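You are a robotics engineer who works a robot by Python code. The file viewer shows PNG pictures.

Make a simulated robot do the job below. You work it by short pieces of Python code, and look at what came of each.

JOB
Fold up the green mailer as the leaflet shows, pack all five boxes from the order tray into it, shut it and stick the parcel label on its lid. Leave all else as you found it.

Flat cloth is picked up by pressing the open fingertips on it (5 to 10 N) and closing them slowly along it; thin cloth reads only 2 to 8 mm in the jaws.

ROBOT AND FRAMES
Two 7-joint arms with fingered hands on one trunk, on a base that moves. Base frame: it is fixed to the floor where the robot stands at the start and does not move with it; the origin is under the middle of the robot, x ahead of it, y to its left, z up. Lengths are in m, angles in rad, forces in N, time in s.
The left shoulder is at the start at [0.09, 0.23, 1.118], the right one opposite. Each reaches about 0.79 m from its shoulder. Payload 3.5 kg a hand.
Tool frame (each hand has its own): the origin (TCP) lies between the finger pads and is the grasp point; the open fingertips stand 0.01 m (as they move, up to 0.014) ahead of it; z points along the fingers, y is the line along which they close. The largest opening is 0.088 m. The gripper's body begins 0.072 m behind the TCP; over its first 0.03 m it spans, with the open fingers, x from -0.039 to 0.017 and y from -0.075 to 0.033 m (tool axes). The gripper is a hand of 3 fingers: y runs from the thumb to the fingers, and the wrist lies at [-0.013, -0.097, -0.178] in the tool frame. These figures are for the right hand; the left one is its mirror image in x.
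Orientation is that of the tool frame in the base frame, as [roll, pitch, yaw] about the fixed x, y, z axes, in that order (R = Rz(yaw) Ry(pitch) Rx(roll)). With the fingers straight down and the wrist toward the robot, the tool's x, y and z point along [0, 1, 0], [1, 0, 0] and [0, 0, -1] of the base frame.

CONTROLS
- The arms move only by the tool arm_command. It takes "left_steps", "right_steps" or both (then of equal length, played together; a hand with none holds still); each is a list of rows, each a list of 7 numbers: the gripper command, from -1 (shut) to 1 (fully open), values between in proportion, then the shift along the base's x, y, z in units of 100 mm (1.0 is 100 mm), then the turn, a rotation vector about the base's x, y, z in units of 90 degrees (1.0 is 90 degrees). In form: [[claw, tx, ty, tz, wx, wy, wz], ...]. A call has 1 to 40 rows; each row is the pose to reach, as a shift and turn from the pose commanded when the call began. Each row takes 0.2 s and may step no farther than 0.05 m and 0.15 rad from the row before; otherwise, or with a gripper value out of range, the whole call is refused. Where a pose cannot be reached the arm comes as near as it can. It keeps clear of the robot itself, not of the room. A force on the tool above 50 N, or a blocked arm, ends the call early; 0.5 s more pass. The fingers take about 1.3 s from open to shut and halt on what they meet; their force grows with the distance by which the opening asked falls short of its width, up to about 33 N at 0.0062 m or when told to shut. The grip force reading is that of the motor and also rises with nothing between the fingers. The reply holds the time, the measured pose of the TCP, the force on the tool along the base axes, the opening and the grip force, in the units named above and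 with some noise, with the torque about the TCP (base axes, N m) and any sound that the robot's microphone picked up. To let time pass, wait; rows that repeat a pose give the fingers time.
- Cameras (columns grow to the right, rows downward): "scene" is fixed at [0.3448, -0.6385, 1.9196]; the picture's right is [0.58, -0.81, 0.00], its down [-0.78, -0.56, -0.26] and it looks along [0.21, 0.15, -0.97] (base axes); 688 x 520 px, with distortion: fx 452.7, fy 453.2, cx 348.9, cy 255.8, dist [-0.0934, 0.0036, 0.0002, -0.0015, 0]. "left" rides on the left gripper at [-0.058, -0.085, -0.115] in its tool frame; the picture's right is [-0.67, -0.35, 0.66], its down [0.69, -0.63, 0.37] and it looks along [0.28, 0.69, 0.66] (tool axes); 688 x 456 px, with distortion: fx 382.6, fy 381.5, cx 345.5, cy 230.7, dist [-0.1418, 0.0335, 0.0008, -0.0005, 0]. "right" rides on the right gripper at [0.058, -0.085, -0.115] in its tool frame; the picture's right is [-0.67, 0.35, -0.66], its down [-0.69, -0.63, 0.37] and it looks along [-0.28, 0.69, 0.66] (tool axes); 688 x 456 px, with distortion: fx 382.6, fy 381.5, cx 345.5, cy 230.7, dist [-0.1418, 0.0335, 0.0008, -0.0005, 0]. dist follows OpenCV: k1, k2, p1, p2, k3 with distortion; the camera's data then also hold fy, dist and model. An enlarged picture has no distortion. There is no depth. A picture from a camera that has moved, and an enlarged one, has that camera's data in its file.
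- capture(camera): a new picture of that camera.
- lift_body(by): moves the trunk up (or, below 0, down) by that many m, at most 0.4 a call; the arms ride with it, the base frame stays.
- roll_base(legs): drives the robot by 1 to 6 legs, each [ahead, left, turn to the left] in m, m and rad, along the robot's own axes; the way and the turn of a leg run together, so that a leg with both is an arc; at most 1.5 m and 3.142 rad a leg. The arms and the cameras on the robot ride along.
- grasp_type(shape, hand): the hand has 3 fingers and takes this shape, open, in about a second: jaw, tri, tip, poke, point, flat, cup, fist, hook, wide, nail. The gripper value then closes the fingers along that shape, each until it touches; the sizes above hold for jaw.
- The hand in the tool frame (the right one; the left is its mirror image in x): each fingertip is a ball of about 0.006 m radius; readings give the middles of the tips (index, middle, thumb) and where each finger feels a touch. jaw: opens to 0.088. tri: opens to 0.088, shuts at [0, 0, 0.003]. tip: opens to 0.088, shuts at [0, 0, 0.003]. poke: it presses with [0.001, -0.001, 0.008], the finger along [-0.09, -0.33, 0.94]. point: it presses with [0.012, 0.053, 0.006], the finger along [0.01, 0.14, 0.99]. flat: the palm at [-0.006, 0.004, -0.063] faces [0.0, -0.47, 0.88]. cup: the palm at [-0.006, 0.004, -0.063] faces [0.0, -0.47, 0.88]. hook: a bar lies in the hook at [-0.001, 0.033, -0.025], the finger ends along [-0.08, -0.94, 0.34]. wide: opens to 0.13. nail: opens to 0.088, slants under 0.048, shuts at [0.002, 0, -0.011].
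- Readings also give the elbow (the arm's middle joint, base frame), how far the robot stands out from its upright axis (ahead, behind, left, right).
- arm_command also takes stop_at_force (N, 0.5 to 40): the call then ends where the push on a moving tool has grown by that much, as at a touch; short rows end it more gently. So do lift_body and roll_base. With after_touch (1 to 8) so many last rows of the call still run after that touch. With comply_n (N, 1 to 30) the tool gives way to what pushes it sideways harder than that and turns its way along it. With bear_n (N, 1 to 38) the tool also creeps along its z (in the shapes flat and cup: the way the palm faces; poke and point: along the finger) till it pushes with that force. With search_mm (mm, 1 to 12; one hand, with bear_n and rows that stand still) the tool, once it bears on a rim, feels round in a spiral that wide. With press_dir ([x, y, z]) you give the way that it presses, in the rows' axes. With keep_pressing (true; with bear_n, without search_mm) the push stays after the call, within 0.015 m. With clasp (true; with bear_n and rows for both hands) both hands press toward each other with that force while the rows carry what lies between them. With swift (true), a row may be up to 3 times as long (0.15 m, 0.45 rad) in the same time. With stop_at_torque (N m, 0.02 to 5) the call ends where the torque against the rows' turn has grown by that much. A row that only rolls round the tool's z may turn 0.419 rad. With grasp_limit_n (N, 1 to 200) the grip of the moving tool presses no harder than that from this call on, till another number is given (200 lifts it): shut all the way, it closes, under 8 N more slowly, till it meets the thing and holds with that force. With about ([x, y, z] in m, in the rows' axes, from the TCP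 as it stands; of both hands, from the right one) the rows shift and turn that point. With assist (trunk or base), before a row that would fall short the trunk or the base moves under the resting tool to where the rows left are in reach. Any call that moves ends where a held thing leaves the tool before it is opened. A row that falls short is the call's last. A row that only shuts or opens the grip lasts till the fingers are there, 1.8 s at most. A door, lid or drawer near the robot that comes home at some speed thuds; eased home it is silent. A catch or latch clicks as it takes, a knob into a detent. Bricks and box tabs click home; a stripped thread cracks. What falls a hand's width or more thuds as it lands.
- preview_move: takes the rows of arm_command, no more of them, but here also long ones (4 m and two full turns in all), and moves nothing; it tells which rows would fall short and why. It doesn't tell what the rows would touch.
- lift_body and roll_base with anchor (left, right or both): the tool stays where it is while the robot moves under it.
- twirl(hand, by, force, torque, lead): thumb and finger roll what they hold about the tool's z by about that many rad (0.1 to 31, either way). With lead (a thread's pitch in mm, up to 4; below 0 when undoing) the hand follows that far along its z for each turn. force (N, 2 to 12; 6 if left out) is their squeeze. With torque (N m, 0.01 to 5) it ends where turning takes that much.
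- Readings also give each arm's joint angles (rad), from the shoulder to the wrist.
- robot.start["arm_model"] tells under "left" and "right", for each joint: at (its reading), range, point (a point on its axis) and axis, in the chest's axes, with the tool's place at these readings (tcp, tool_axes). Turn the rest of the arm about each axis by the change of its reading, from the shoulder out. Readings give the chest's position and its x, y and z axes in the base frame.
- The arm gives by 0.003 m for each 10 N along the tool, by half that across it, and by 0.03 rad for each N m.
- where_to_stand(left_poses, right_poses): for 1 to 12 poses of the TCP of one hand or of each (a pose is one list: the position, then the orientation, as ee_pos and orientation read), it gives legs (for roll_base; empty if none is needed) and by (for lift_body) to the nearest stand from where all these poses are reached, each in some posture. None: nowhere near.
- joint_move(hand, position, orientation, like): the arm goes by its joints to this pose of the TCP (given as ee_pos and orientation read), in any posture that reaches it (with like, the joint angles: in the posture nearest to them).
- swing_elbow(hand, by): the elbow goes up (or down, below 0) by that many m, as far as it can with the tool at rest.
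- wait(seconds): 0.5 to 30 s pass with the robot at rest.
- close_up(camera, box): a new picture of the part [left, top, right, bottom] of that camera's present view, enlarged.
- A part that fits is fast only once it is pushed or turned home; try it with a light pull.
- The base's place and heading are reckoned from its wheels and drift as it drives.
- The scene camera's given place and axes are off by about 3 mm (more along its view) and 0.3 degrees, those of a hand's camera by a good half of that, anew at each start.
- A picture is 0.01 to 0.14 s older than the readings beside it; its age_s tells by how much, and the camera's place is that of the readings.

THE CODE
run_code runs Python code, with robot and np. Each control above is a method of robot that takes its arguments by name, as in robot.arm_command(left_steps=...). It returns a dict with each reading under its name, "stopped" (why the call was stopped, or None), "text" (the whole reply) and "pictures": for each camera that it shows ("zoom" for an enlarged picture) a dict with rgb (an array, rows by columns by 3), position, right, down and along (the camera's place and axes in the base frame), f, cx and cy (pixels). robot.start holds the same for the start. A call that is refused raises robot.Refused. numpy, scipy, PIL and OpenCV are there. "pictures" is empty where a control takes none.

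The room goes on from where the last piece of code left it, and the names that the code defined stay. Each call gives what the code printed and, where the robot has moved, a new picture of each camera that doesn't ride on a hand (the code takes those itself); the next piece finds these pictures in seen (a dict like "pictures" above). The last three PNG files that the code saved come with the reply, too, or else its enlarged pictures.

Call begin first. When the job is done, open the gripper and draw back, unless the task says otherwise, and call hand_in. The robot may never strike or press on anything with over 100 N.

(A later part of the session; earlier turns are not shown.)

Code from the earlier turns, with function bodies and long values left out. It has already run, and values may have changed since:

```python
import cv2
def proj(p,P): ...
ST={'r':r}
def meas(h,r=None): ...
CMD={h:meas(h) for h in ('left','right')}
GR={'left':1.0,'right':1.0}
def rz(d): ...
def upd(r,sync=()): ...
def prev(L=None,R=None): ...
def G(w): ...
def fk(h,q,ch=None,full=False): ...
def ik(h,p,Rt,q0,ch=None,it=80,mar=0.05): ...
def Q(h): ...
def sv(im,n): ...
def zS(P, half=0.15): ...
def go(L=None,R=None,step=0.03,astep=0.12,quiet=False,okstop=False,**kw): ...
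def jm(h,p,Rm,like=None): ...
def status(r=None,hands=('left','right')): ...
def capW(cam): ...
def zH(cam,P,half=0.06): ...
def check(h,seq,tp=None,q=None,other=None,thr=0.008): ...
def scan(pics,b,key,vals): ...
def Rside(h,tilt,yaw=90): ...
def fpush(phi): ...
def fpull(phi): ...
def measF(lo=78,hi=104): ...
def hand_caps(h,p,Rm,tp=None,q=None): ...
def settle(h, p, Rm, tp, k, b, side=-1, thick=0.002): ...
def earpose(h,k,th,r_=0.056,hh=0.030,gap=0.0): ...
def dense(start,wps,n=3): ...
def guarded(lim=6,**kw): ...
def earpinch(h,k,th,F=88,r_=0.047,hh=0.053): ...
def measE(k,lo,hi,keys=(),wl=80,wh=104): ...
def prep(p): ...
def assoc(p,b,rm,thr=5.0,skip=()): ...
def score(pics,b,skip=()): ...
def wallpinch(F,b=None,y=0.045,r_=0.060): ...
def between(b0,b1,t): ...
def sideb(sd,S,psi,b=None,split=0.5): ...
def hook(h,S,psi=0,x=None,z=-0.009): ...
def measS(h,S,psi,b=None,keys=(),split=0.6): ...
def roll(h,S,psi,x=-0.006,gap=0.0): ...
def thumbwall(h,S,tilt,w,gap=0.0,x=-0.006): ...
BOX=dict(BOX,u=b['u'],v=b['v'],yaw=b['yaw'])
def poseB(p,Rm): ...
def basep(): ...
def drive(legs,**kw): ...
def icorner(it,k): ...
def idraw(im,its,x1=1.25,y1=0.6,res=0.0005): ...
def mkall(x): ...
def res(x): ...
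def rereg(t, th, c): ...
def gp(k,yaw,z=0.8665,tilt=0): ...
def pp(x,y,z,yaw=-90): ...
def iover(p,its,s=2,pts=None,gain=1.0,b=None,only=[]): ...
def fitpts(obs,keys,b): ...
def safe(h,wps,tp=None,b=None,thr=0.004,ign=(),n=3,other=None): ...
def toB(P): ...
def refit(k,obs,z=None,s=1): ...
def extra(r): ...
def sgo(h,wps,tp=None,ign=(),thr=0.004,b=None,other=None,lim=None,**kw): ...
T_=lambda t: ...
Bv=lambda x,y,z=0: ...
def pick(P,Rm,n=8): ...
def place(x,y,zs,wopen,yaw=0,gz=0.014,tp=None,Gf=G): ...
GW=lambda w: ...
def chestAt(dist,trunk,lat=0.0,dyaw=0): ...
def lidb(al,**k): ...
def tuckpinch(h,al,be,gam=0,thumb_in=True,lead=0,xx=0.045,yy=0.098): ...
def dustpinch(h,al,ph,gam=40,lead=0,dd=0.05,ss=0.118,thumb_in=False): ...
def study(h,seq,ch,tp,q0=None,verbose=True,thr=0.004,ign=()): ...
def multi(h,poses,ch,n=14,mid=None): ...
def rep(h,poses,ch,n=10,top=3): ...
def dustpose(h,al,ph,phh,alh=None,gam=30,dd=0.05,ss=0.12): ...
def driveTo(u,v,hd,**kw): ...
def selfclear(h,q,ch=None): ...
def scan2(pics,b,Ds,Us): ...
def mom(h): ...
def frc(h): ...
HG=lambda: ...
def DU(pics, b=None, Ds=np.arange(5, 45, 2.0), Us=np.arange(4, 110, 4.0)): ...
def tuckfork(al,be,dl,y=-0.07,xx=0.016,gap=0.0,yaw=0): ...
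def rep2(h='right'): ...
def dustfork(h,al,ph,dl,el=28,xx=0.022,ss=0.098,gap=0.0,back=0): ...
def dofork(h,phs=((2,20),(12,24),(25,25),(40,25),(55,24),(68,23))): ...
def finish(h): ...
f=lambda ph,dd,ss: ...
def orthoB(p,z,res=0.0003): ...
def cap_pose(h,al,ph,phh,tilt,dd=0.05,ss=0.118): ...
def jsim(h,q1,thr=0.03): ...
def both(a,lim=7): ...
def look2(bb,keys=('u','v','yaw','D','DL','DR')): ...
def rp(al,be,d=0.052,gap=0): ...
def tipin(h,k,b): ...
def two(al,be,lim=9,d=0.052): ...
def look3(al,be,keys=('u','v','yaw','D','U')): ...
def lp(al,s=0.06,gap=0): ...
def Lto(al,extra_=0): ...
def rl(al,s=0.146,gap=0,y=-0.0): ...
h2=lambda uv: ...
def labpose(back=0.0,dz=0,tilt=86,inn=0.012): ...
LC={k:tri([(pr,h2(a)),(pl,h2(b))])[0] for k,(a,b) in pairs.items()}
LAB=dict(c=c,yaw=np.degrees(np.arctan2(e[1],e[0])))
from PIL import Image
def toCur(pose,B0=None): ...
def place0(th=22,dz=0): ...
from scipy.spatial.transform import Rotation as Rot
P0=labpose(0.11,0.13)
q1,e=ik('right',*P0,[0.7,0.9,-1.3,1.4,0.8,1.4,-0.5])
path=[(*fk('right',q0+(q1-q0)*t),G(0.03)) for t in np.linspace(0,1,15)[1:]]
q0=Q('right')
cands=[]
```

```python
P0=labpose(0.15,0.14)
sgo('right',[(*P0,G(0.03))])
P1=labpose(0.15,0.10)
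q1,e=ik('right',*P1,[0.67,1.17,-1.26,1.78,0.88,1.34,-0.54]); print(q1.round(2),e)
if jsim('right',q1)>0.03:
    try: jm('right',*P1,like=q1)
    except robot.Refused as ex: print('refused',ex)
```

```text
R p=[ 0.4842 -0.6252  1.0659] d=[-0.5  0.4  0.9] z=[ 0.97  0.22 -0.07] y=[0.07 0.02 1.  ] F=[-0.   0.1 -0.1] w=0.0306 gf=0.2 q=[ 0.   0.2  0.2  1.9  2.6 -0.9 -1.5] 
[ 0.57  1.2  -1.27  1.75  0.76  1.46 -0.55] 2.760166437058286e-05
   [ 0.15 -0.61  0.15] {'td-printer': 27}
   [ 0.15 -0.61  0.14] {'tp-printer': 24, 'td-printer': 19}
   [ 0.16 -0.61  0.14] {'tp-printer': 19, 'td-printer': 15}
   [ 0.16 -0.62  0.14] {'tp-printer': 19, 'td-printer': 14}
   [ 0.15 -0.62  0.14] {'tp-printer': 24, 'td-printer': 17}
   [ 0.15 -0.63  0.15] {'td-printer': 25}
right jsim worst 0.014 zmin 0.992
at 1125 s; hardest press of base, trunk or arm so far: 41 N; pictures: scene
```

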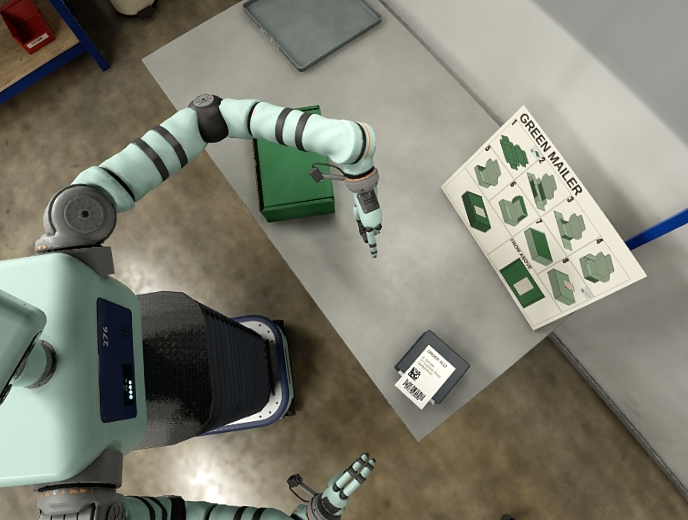

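```python
P1=labpose(0.15,0.14)
q1,e=ik('right',*P1,[0.67,1.17,-1.26,1.78,0.88,1.34,-0.54]); print(q1.round(2),e)
if jsim('right',q1)>0.025:
    try: jm('right',*P1,like=q1)
    except robot.Refused as ex: print('refused',ex)
```

```text
[ 0.61  1.29 -1.25  1.88  0.85  1.39 -0.55] 2.487470078621965e-05
right jsim worst 1 zmin 1.022
R p=[ 0.4847 -0.6243  1.0651] d=[0. 0. 0.] z=[ 0.97  0.22 -0.07] y=[0.07 0.01 1.  ] F=[-0.1  0.4  0.1] w=0.0306 gf=0.0 q=[ 0.6  1.3 -1.2  1.9  0.8  1.4 -0.5]
at 1128 s; hardest press of base, trunk or arm so far: 41 N; pictures: scene
```

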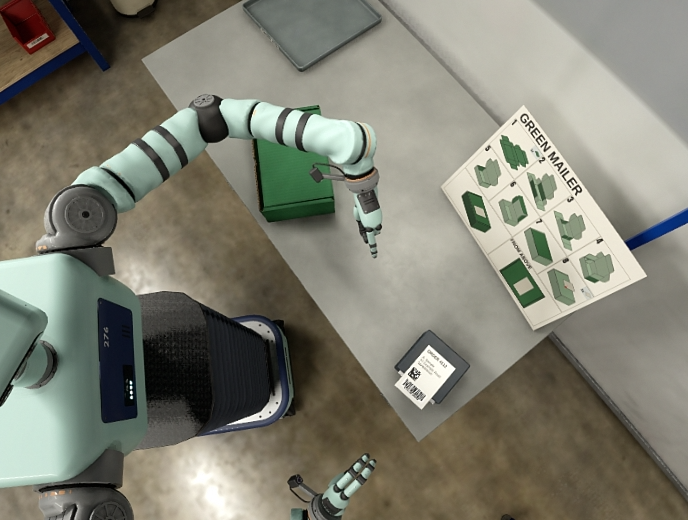

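```python
wps=[(*labpose(0.12,0.03),G(0.03)),(*labpose(0.08,0.0),G(0.03)),(*labpose(0.035,0.0),G(0.03))]
check('right',[('a',w_[:2],BOX) for w_ in wps]+[('g',labpose(0),BOX)],thr=0.03)
sgo('right',wps,ign=('printer',),thr=0.012,lim=5)
pl=zH('left',labpose(0)[0],0.07); pr=capW('right')
tips=[meas('right')[0]+meas('right')[1]@np.array(t) for t in ST['r']['right_fingertips']]
print(np.round(tips,4))
def mark(p,pts,name,s=2):
    im=np.array(Image.fromarray(p['rgb']).resize((p['rgb'].shape[1]*s,p['rgb'].shape[0]*s),Image.BICUBIC))
    for P in pts:
        uv=(proj(p,P)[0]+0.5)*s-0.5
        if np.abs(uv).max()<5000: cv2.circle(im,(int(round(uv[0])),int(round(uv[1]))),4,(255,0,0),1)
    sv(im,name)
mark(pl,list(LC.values())+tips,'a.png'); mark(pr,list(LC.values())+tips,'b.png')
```

```text
a [ 0.514 -0.619  0.955] q [ 0.6  1.  -1.3  1.4  0.6  1.5 -0.5]  {}
a [ 0.553 -0.61   0.925] q [ 0.6  0.8 -1.3  1.2  0.6  1.5 -0.4]  {'f0d-printer': 17, 'f1d-printer': 12, 'td-printer': 20}
a [ 0.597 -0.6    0.925] q [ 0.7  0.7 -1.3  1.   0.6  1.5 -0.4]  {'tbase-printer': 27, 'f0p-printer': 13, 'f0d-printer': -7, 'f1p-printer': 8, 'f1d-printer': -7, 'tp-printer': -8, 'td-printer': -7}
g [ 0.631 -0.592  0.925] q [ 0.8  0.5 -1.3  0.9  0.6  1.5 -0.3]  {'flange-table': 23, 'palm-printer': -1, 'tbase-printer': -7, 'f0p-printer': -2, 'f0d-printer': -7, 'f1p-printer': -4, 'f1d-printer': -7, 'tp-printer': -9, 'td-printer': -7}
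R p=[ 0.5964 -0.5985  0.9261] d=[-0.3  1.1  1.1] z=[ 0.97  0.23 -0.07] y=[0.07 0.02 1.  ] F=[ 0.2 -0.4 -0.2] w=0.0306 gf=0.0 q=[ 0.7  0.7 -1.3  1.   0.6  1.5 -0.4] 
[[ 0.599  -0.5926  0.9464]
 [ 0.6047 -0.6051  0.9471]
 [ 0.5969 -0.5982  0.9036]]
at 1137 s; hardest press of base, trunk or arm so far: 41 N; pictures: scene, a.png, b.png
```

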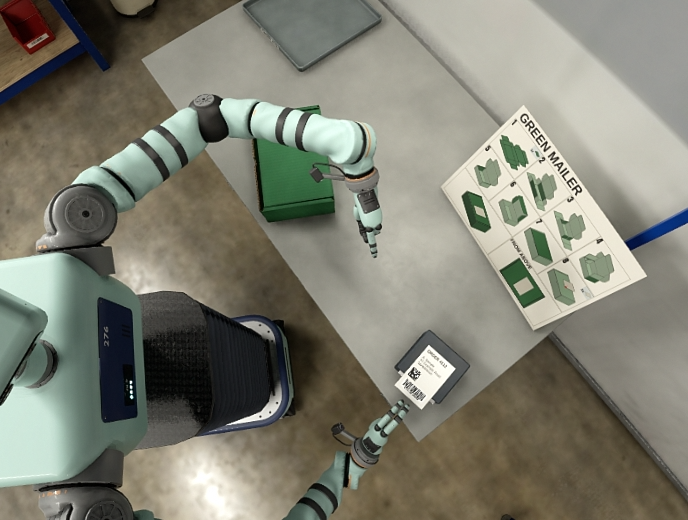

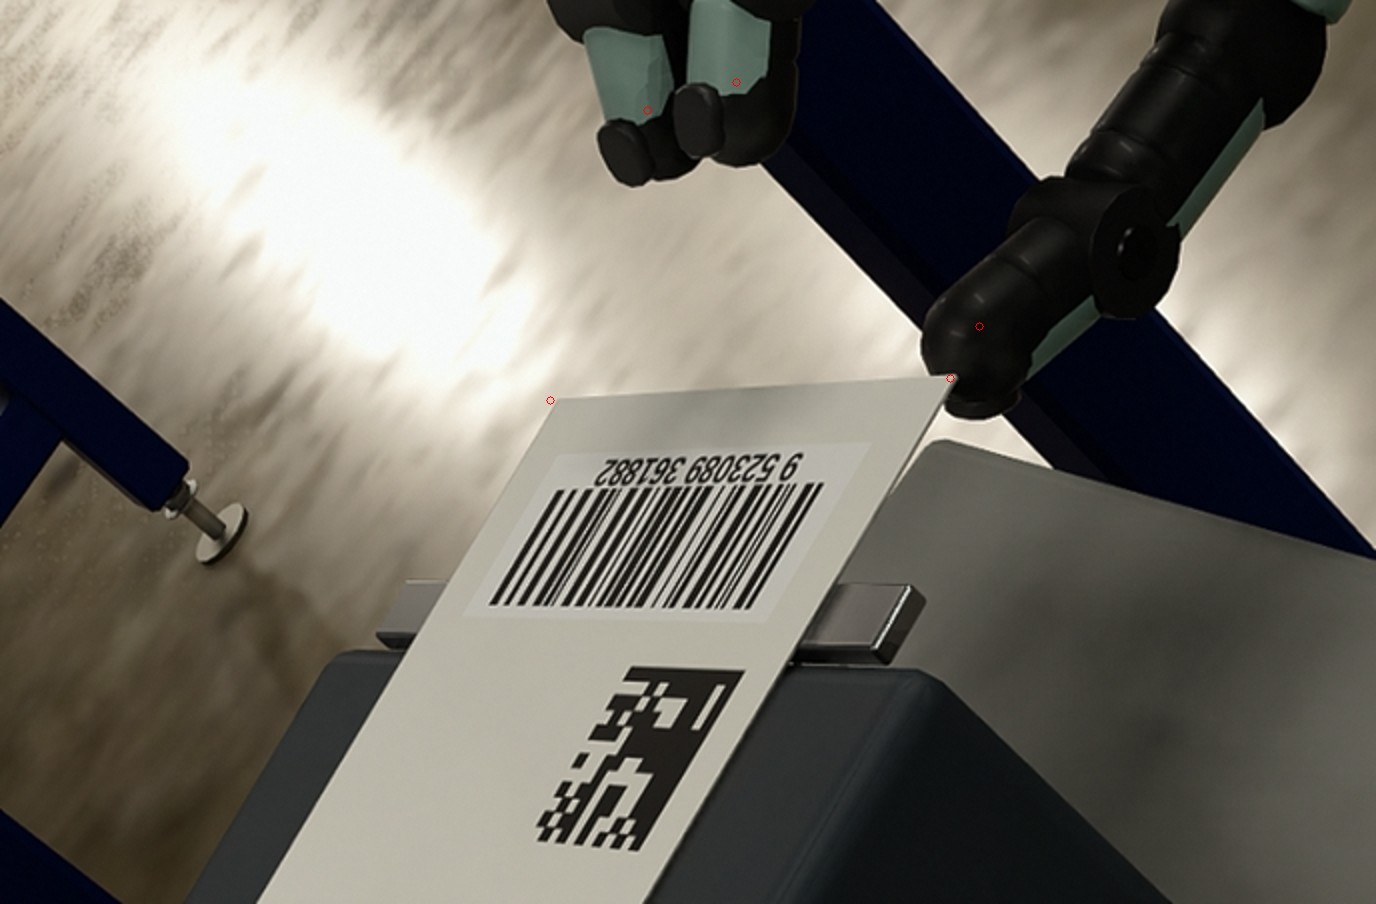

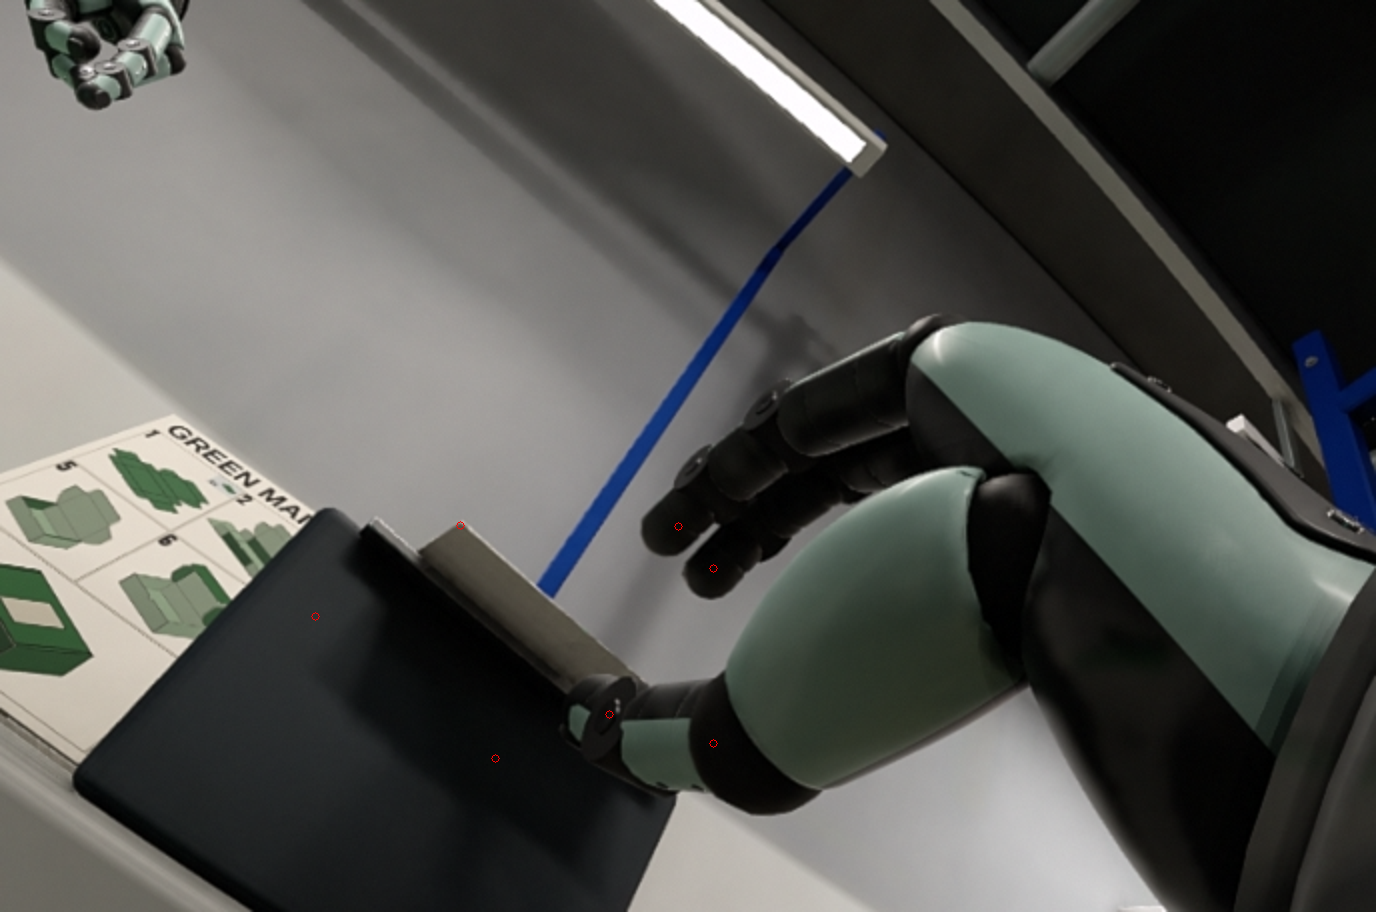

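```python
off=np.array([0,-0.001,-0.001])
def LP(*a,**k):
    p,Rm=labpose(*a,**k); return p+off,Rm
guarded(3,R=[(*LP(0.02),G(0.02)),(*LP(0.0),G(0.02))],step=0.008)
pl=zH('left',labpose(0)[0],0.05); pr=capW('right')
tips=[meas('right')[0]+meas('right')[1]@np.array(t) for t in ST['r']['right_fingertips']]
print(np.round(tips,4))
mark(pl,list(LC.values())+tips,'a.png'); mark(pr,list(LC.values())+tips,'b.png')
```

```text
R p=[ 0.6305 -0.5945  0.9223] d=[-0.3 -1.9 -1.7] z=[ 0.97  0.23 -0.07] y=[0.07 0.02 1.  ] F=[-0.3 -0.1  0.1] w=0.0206 gf=0.1 q=[ 0.7  0.5 -1.3  0.9  0.6  1.5 -0.3] 
[[ 0.6338 -0.5892  0.9382]
 [ 0.6367 -0.6021  0.9377]
 [ 0.6315 -0.5953  0.9054]]
at 1140 s; hardest press of base, trunk or arm so far: 41 N; pictures: scene, a.png, b.png
```

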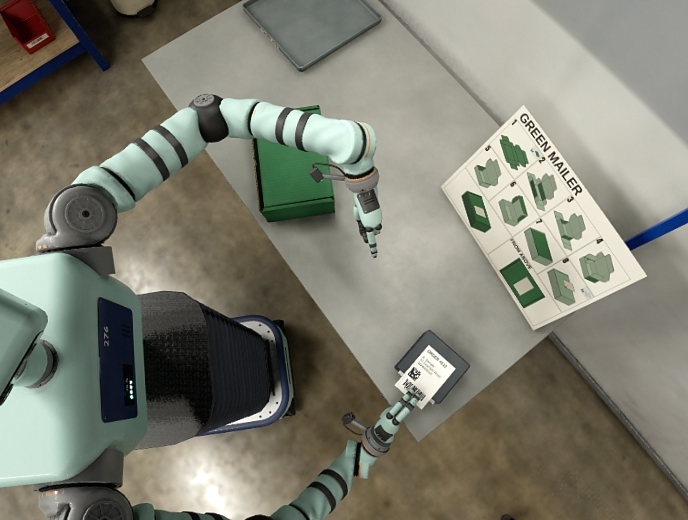

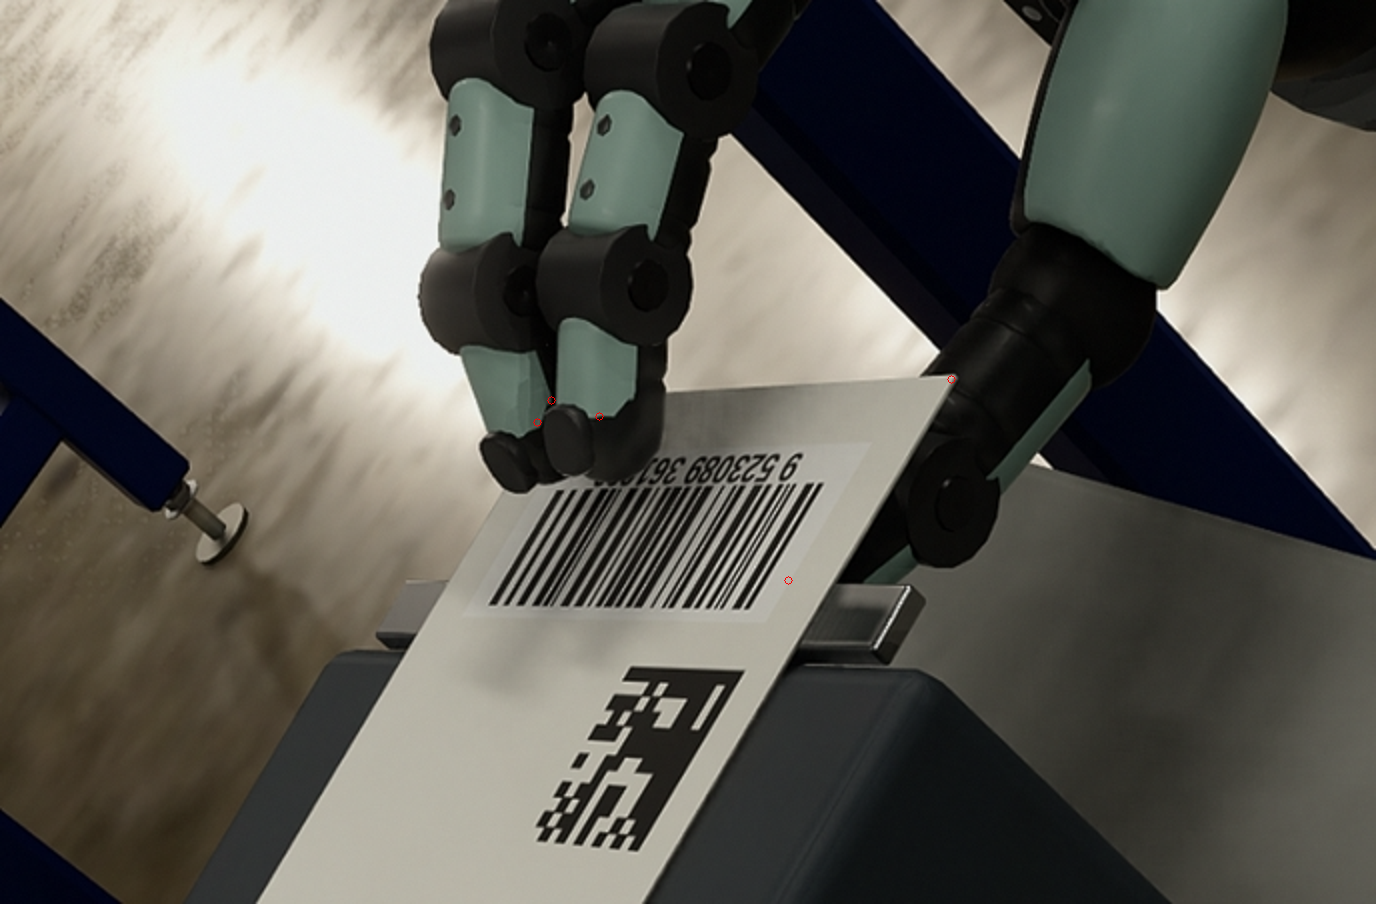

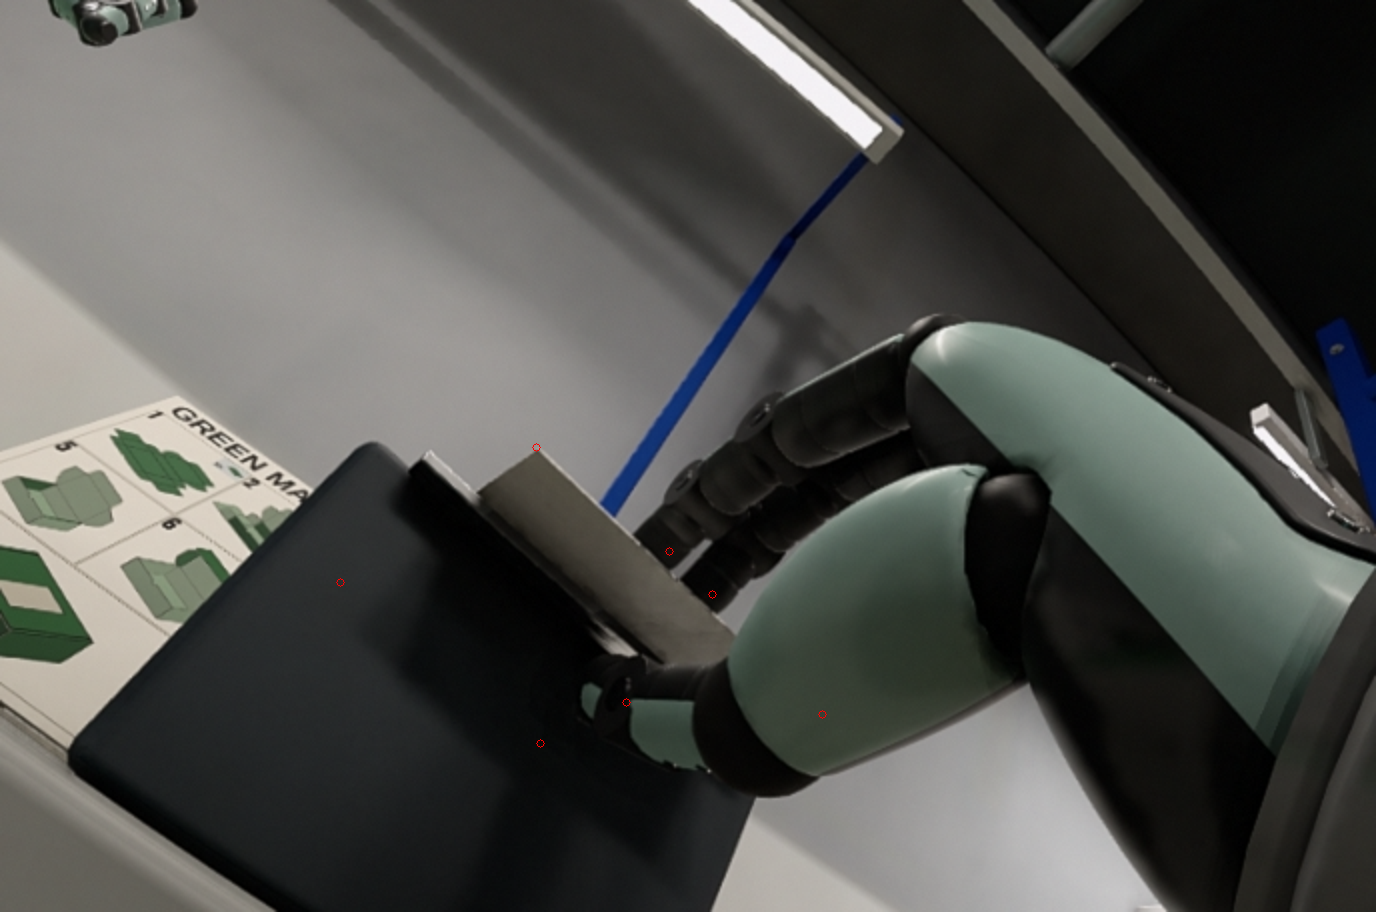

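```python
p,Rm=CMD['right']
guarded(3,R=[(p+[0,0.0005,0.0035],Rm,G(0.02))],step=0.008)
p,Rm=CMD['right']
r=upd(robot.arm_command(right_steps=[[G(0.012),0,0,0,0,0,0],[G(0.006),0,0,0,0,0,0],[-1,0,0,0,0,0,0],[-1,0,0,0,0,0,0],[-1,0,0,0,0,0,0]],grasp_limit_n=12)); GR['right']=-1
status(); print(r['text'])
pl=zH('left',LAB['c'],0.09); pr=capW('right')
tips=[meas('right')[0]+meas('right')[1]@np.array(t) for t in ST['r']['right_fingertips']]
mark(pl,list(LC.values())+tips,'a.png'); mark(pr,list(LC.values())+tips,'b.png')
```

```text
R p=[ 0.6303 -0.5939  0.9297] d=[-0.5 -1.7  2.2] z=[ 0.97  0.23 -0.07] y=[0.07 0.02 1.  ] F=[ 0.2 -0.3  1.1] w=0.0206 gf=0.0 q=[ 0.7  0.6 -1.3  0.9  0.6  1.5 -0.3] 
L p=[ 0.7421 -0.2697  1.0281] d=[ 2.1  0.3 -1.9] z=[-0.02 -0.11 -0.99] y=[-0.18 -0.98  0.11] F=[-0.2  0.7  1.5] w=0.0 gf=0.1 q=[ 1.   1.  -0.7  1.4  2.2 -1.4 -0.4] 
R p=[ 0.6304 -0.5938  0.9296] d=[-0.4 -1.6  2.1] z=[ 0.97  0.23 -0.07] y=[0.07 0.02 1.  ] F=[ 0.2 -0.3  0. ] w=0.0063 gf=11.9 q=[ 0.7  0.6 -1.3  0.9  0.6  1.5 -0.3] touch: [[0.0037, 0.0004, 0.0017], [-0.0105, 0.0017, 0.0029], [0.0005, 0.0007, 0.0002]]
time_s: 1142.8
left_ee_pos: [0.625, -0.4826, 1.0281]
left_orientation: [3.033, 0.0, -0.49]
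left_wrist_force: [0.0, 0.7, 1.5]
left_mean force: [0.16, -0.09, -0.13]
left_moment: [-0.02, 0.0, -0.02]
left_width: 0.0
left_gripper_force: 0.1
left_shape: point
left_fingertips: [[-0.0117, 0.0529, 0.0], [0.0081, -0.0059, -0.0482], [-0.0154, 0.0259, -0.0233]]
left_joint angles: [0.979, 0.972, -0.693, 1.44, 2.208, -1.421, -0.426]
left_elbow: [0.5827, -0.1228, 1.1598]
right_ee_pos: [0.42, -0.7573, 0.9296]
right_orientation: [1.64, 0.004, 1.49]
right_wrist_force: [0.1, -0.3, 0.0]
right_mean force: [-0.03, -0.05, 0.14]
right_moment: [-0.02, 0.0, 0.05]
right_width: 0.0063
right_gripper_force: 11.9
right_shape: jaw
right_fingertips: [[0.0047, 0.0048, 0.0019], [-0.0092, 0.007, 0.0024], [0.0011, -0.0039, -0.0002]]
right_touch: [[0.0037, 0.0004, 0.0017], [-0.0105, 0.0017, 0.0029], [0.0005, 0.0007, 0.0002]]
right_joint angles: [0.744, 0.562, -1.267, 0.895, 0.592, 1.482, -0.323]
right_elbow: [0.0258, -0.6851, 1.029]
right joints allow a turn about the tool's z of: [2.443, -6.283]
trunk travel left (down, up): [-0.304, 0.15]
robot x, y, heading: [0.0946, -0.2628, -0.754]
stands out: [0.594, 0.26, 0.513, 0.415]
chest position: [0.0863, -0.2572, 1.2299]
chest axes: [[0.7277, -0.6829, -0.064], [0.6842, 0.7293, -0.0003], [0.0469, -0.0435, 0.998]]
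hardest press of base, trunk or arm so far: 41 N
at 1143 s; hardest press of base, trunk or arm so far: 41 N; pictures: scene, a.png, b.png
```

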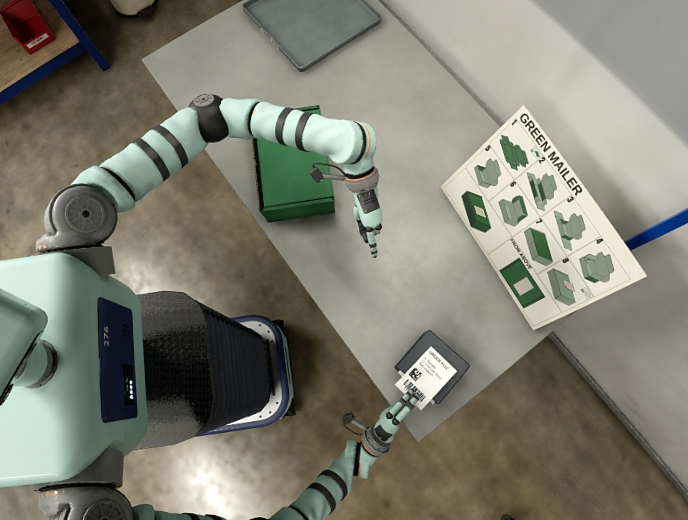

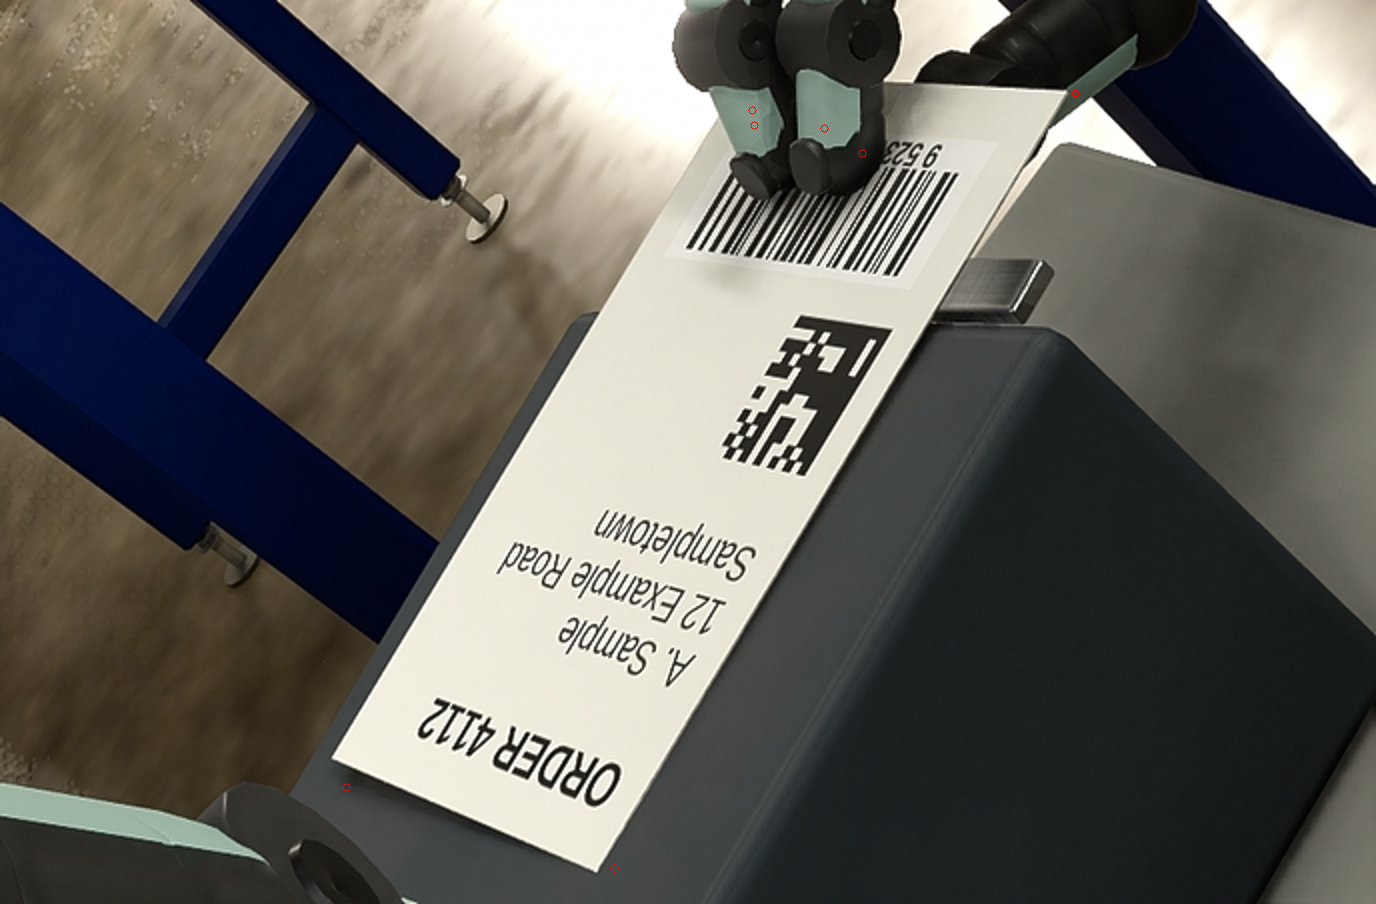

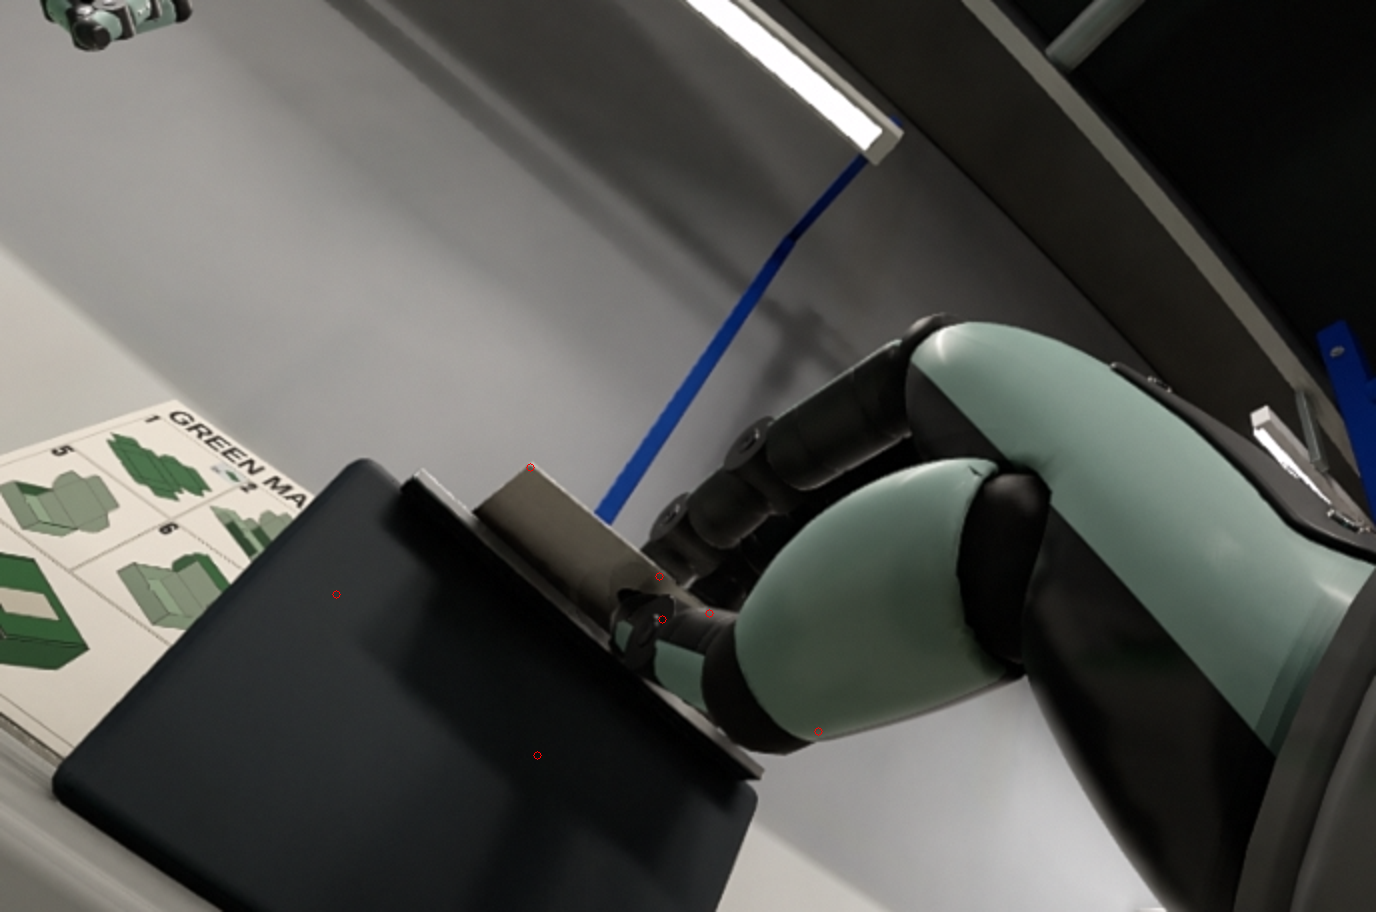

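```python
p,Rm=CMD['right']
guarded(5,R=[(p+[-0.005,0,0.02],Rm,-1),(p+[-0.01,0,0.07],Rm,-1)],step=0.008)
pm,Rm=meas('right')
pl=zH('left',pm+Rm@[0,0,0.045],0.10); pr=capW('right'); ps=zS(pm+Rm@[0,0,0.045],0.12)
tips=[meas('right')[0]+meas('right')[1]@np.array(t) for t in ST['r']['right_fingertips']]
mark(pl,tips,'a.png'); mark(pr,tips,'b.png'); mark(ps,tips,'c.png')
```

```text
R p=[ 0.6218 -0.5947  0.9986] d=[ 1.1 -2.5  1.1] z=[ 0.97  0.23 -0.07] y=[0.07 0.02 1.  ] F=[ 0.7  0.3 -0.1] w=0.0051 gf=11.5 q=[ 0.7  0.8 -1.2  1.3  0.8  1.3 -0.4] touch: [[0.0047, 0.0009, 0.0009], [-0.0096, 0.002, 0.001], [0.0014, 0.0011, 0.0023]]
at 1146 s; hardest press of base, trunk or arm so far: 41 N; pictures: scene, a.png, b.png, c.png
```

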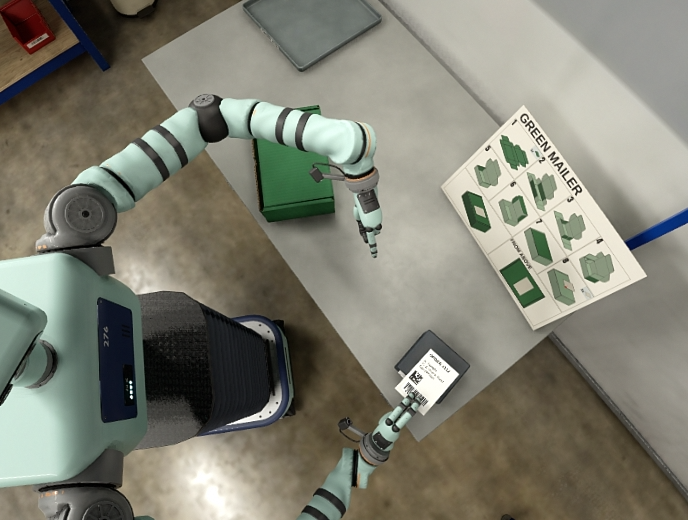

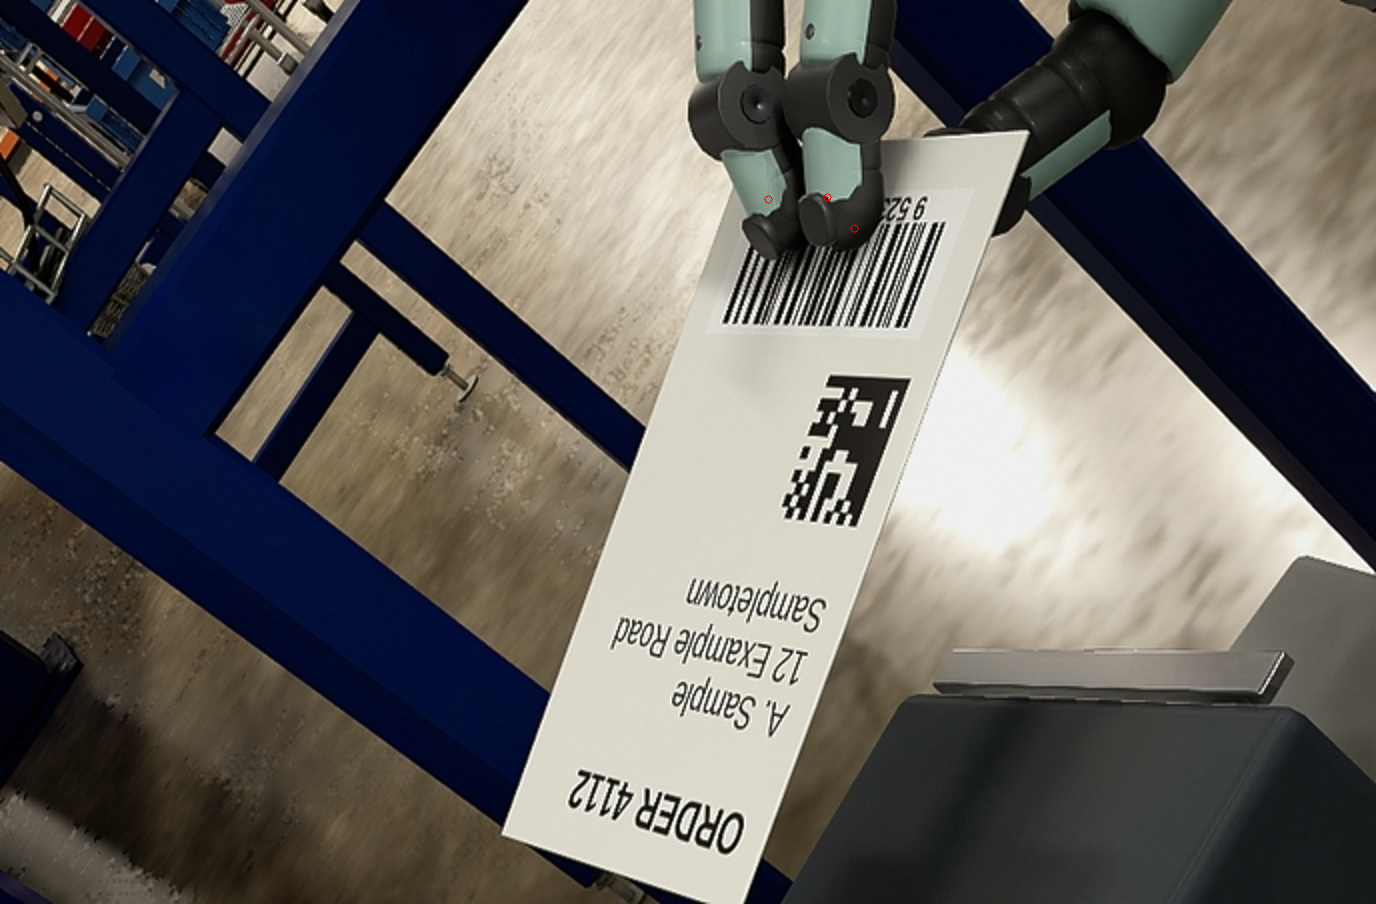

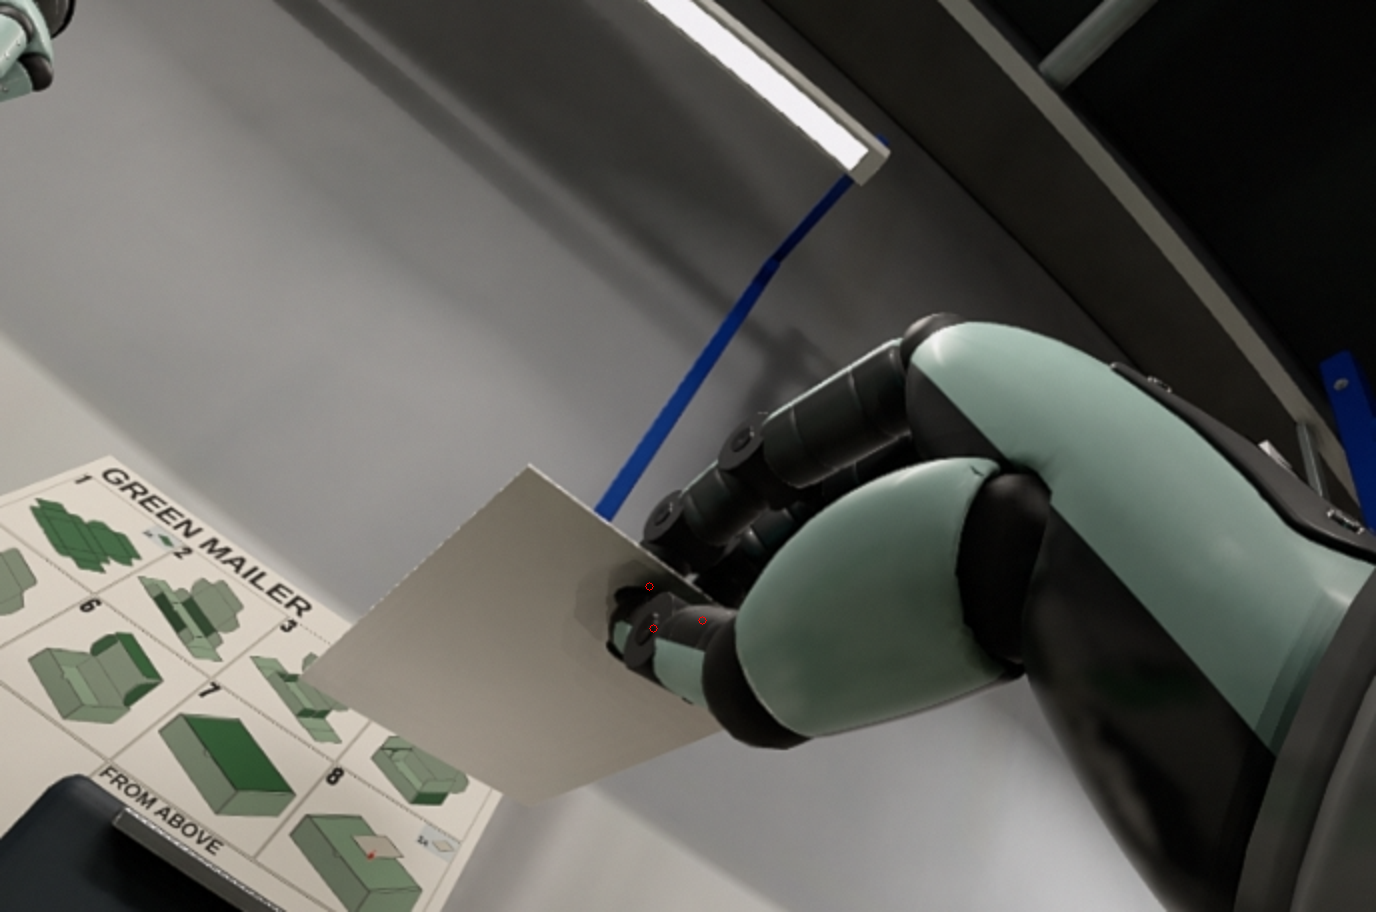

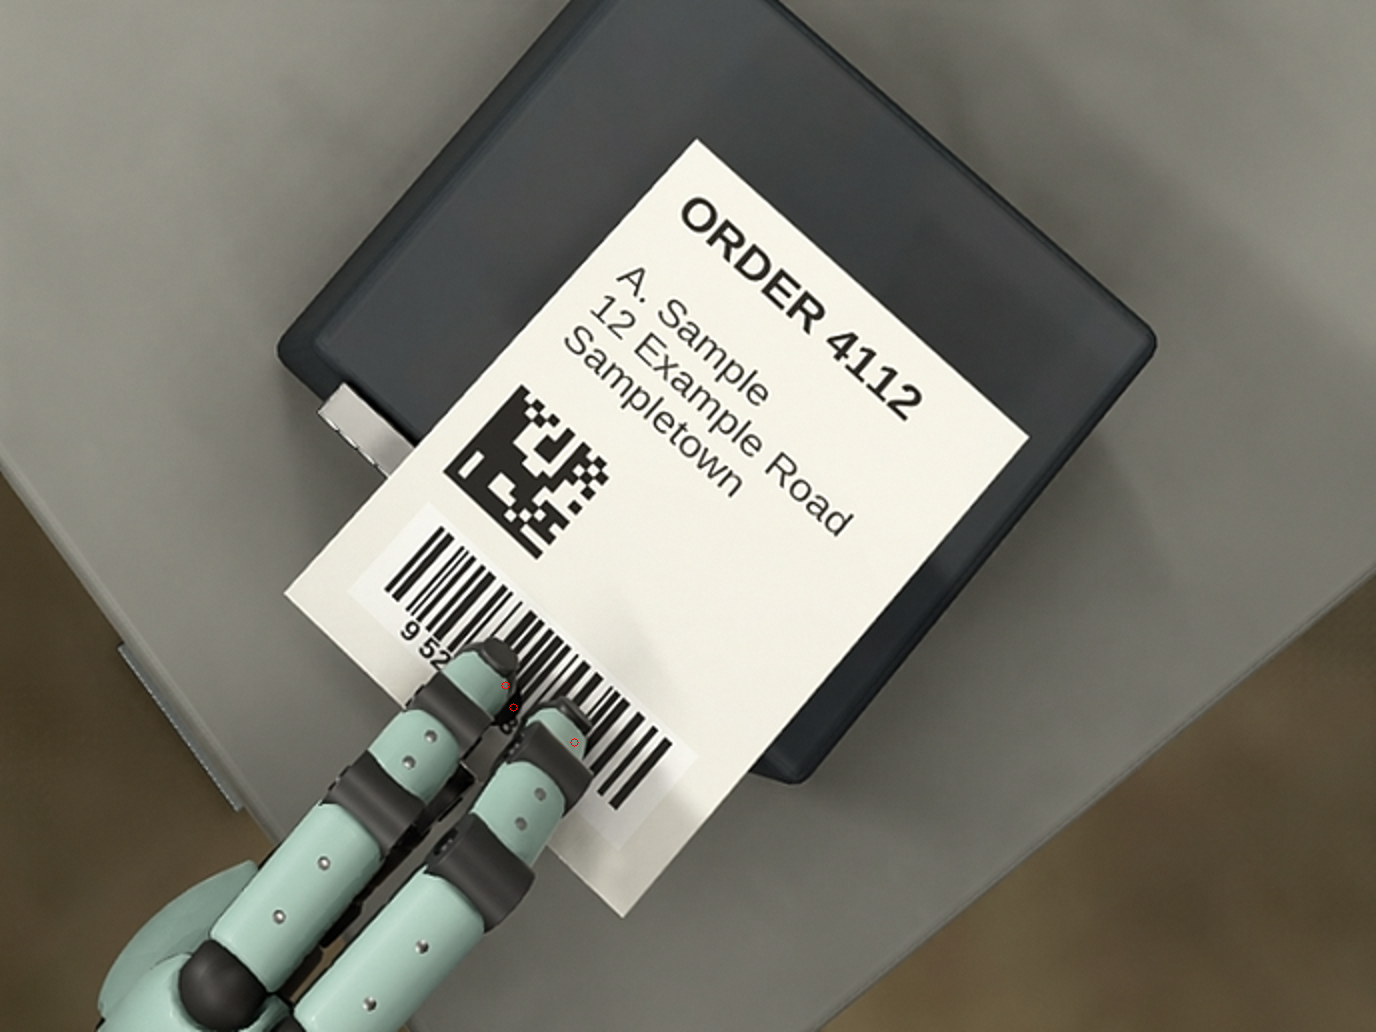

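```python
from scipy.optimize import least_squares
LW,LH=0.076,0.1135
LCORN={'TL':[LH/2,LW/2,0],'TR':[LH/2,-LW/2,0],'BR':[-LH/2,-LW/2,0],'BL':[-LH/2,LW/2,0]}
def fitlab(obs,c0,R0,free_s=None):
    def res(x):
        Rl=Rot.from_rotvec(x[3:6]).as_matrix()@R0; out=[]
        for p,k,uv in obs:
            P=x[:3]+Rl@np.array(LCORN[k])
            if p is free_s: P=P+x[6:9]
            out+=list((proj(p,P)[0]-h2(uv))/p['f']*np.linalg.norm(P-p['position'])*1000)
        return np.r_[out,x[6:9]*50]
    s=least_squares(res,np.r_[c0,0,0,0,0,0,0]); print('res mm',s.fun.round(1),'scene off',s.x[6:9].round(4))
    return s.x[:3],Rot.from_rotvec(s.x[3:6]).as_matrix()@R0
obs=[(pr,'BL',(530,465)),(pr,'TL',(298,678)),(pr,'TR',(533,808)),(pl,'BL',(1029,131)),(pl,'TR',(503,833)),(ps,'TL',(696,140)),(ps,'TR',(1029,437)),(ps,'BR',(622,917)),(ps,'BL',(285,594))]
c,Rl=fitlab(obs,pm+Rm@[0,0,0.045],rz(13),ps)
pm,Rm=meas('right'); LIN=(Rm.T@(c-pm),Rm.T@Rl); print(c,Rl.round(3)); print(LIN[0].round(4),LIN[1].round(3))
for k in LCORN: print(k,(c+Rl@LCORN[k]).round(4))
```

```text
res mm [-0.4  0.4 -0.2  0.  -0.8  0.8  0.  -0.6 -1.  -0.8  0.1 -0.3 -0.3  0.1  0.1  0.2  0.1 -0.1 -0.1  0.1 -0.2] scene off [-0.0011  0.0012 -0.0032]
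[ 0.6653 -0.5854  0.9877] [[ 0.964 -0.195  0.183]
 [ 0.169  0.974  0.148]
 [-0.207 -0.112  0.972]]
[-0.0008 -0.0076  0.0451] [[-0.054  0.994  0.1  ]
 [-0.135 -0.106  0.985]
 [ 0.989  0.04   0.14 ]]
TL [ 0.7126 -0.5388  0.9717]
TR [ 0.7274 -0.6129  0.9802]
BR [ 0.618  -0.632   1.0037]
BL [ 0.6032 -0.5579  0.9952]
at 1146 s; hardest press of base, trunk or arm so far: 41 N; pictures: none, as the robot has not moved
```

```python
z1=robot.close_up(camera='scene',box=[490,235,610,325])['pictures']['zoom']
im=Image.fromarray(z1['rgb']).resize((1376,1032),Image.BICUBIC).rotate(57,expand=True,resample=Image.BICUBIC); im.save('a.png')
z2=robot.close_up(camera='scene',box=[495,255,555,311])['pictures']['zoom']
im=Image.fromarray(z2['rgb']).resize((z2['rgb'].shape[1]*2,z2['rgb'].shape[0]*2),Image.BICUBIC).rotate(57,resample=Image.BICUBIC); im.save('b.png')
z3=robot.close_up(camera='scene',box=[440,170,560,260])['pictures']['zoom']
im=Image.fromarray(z3['rgb']).resize((1376,1032),Image.BICUBIC).rotate(57,expand=True,resample=Image.BICUBIC); im.save('c.png')
```

```text
at 1146 s; hardest press of base, trunk or arm so far: 41 N; pictures: a.png, b.png, c.png
```

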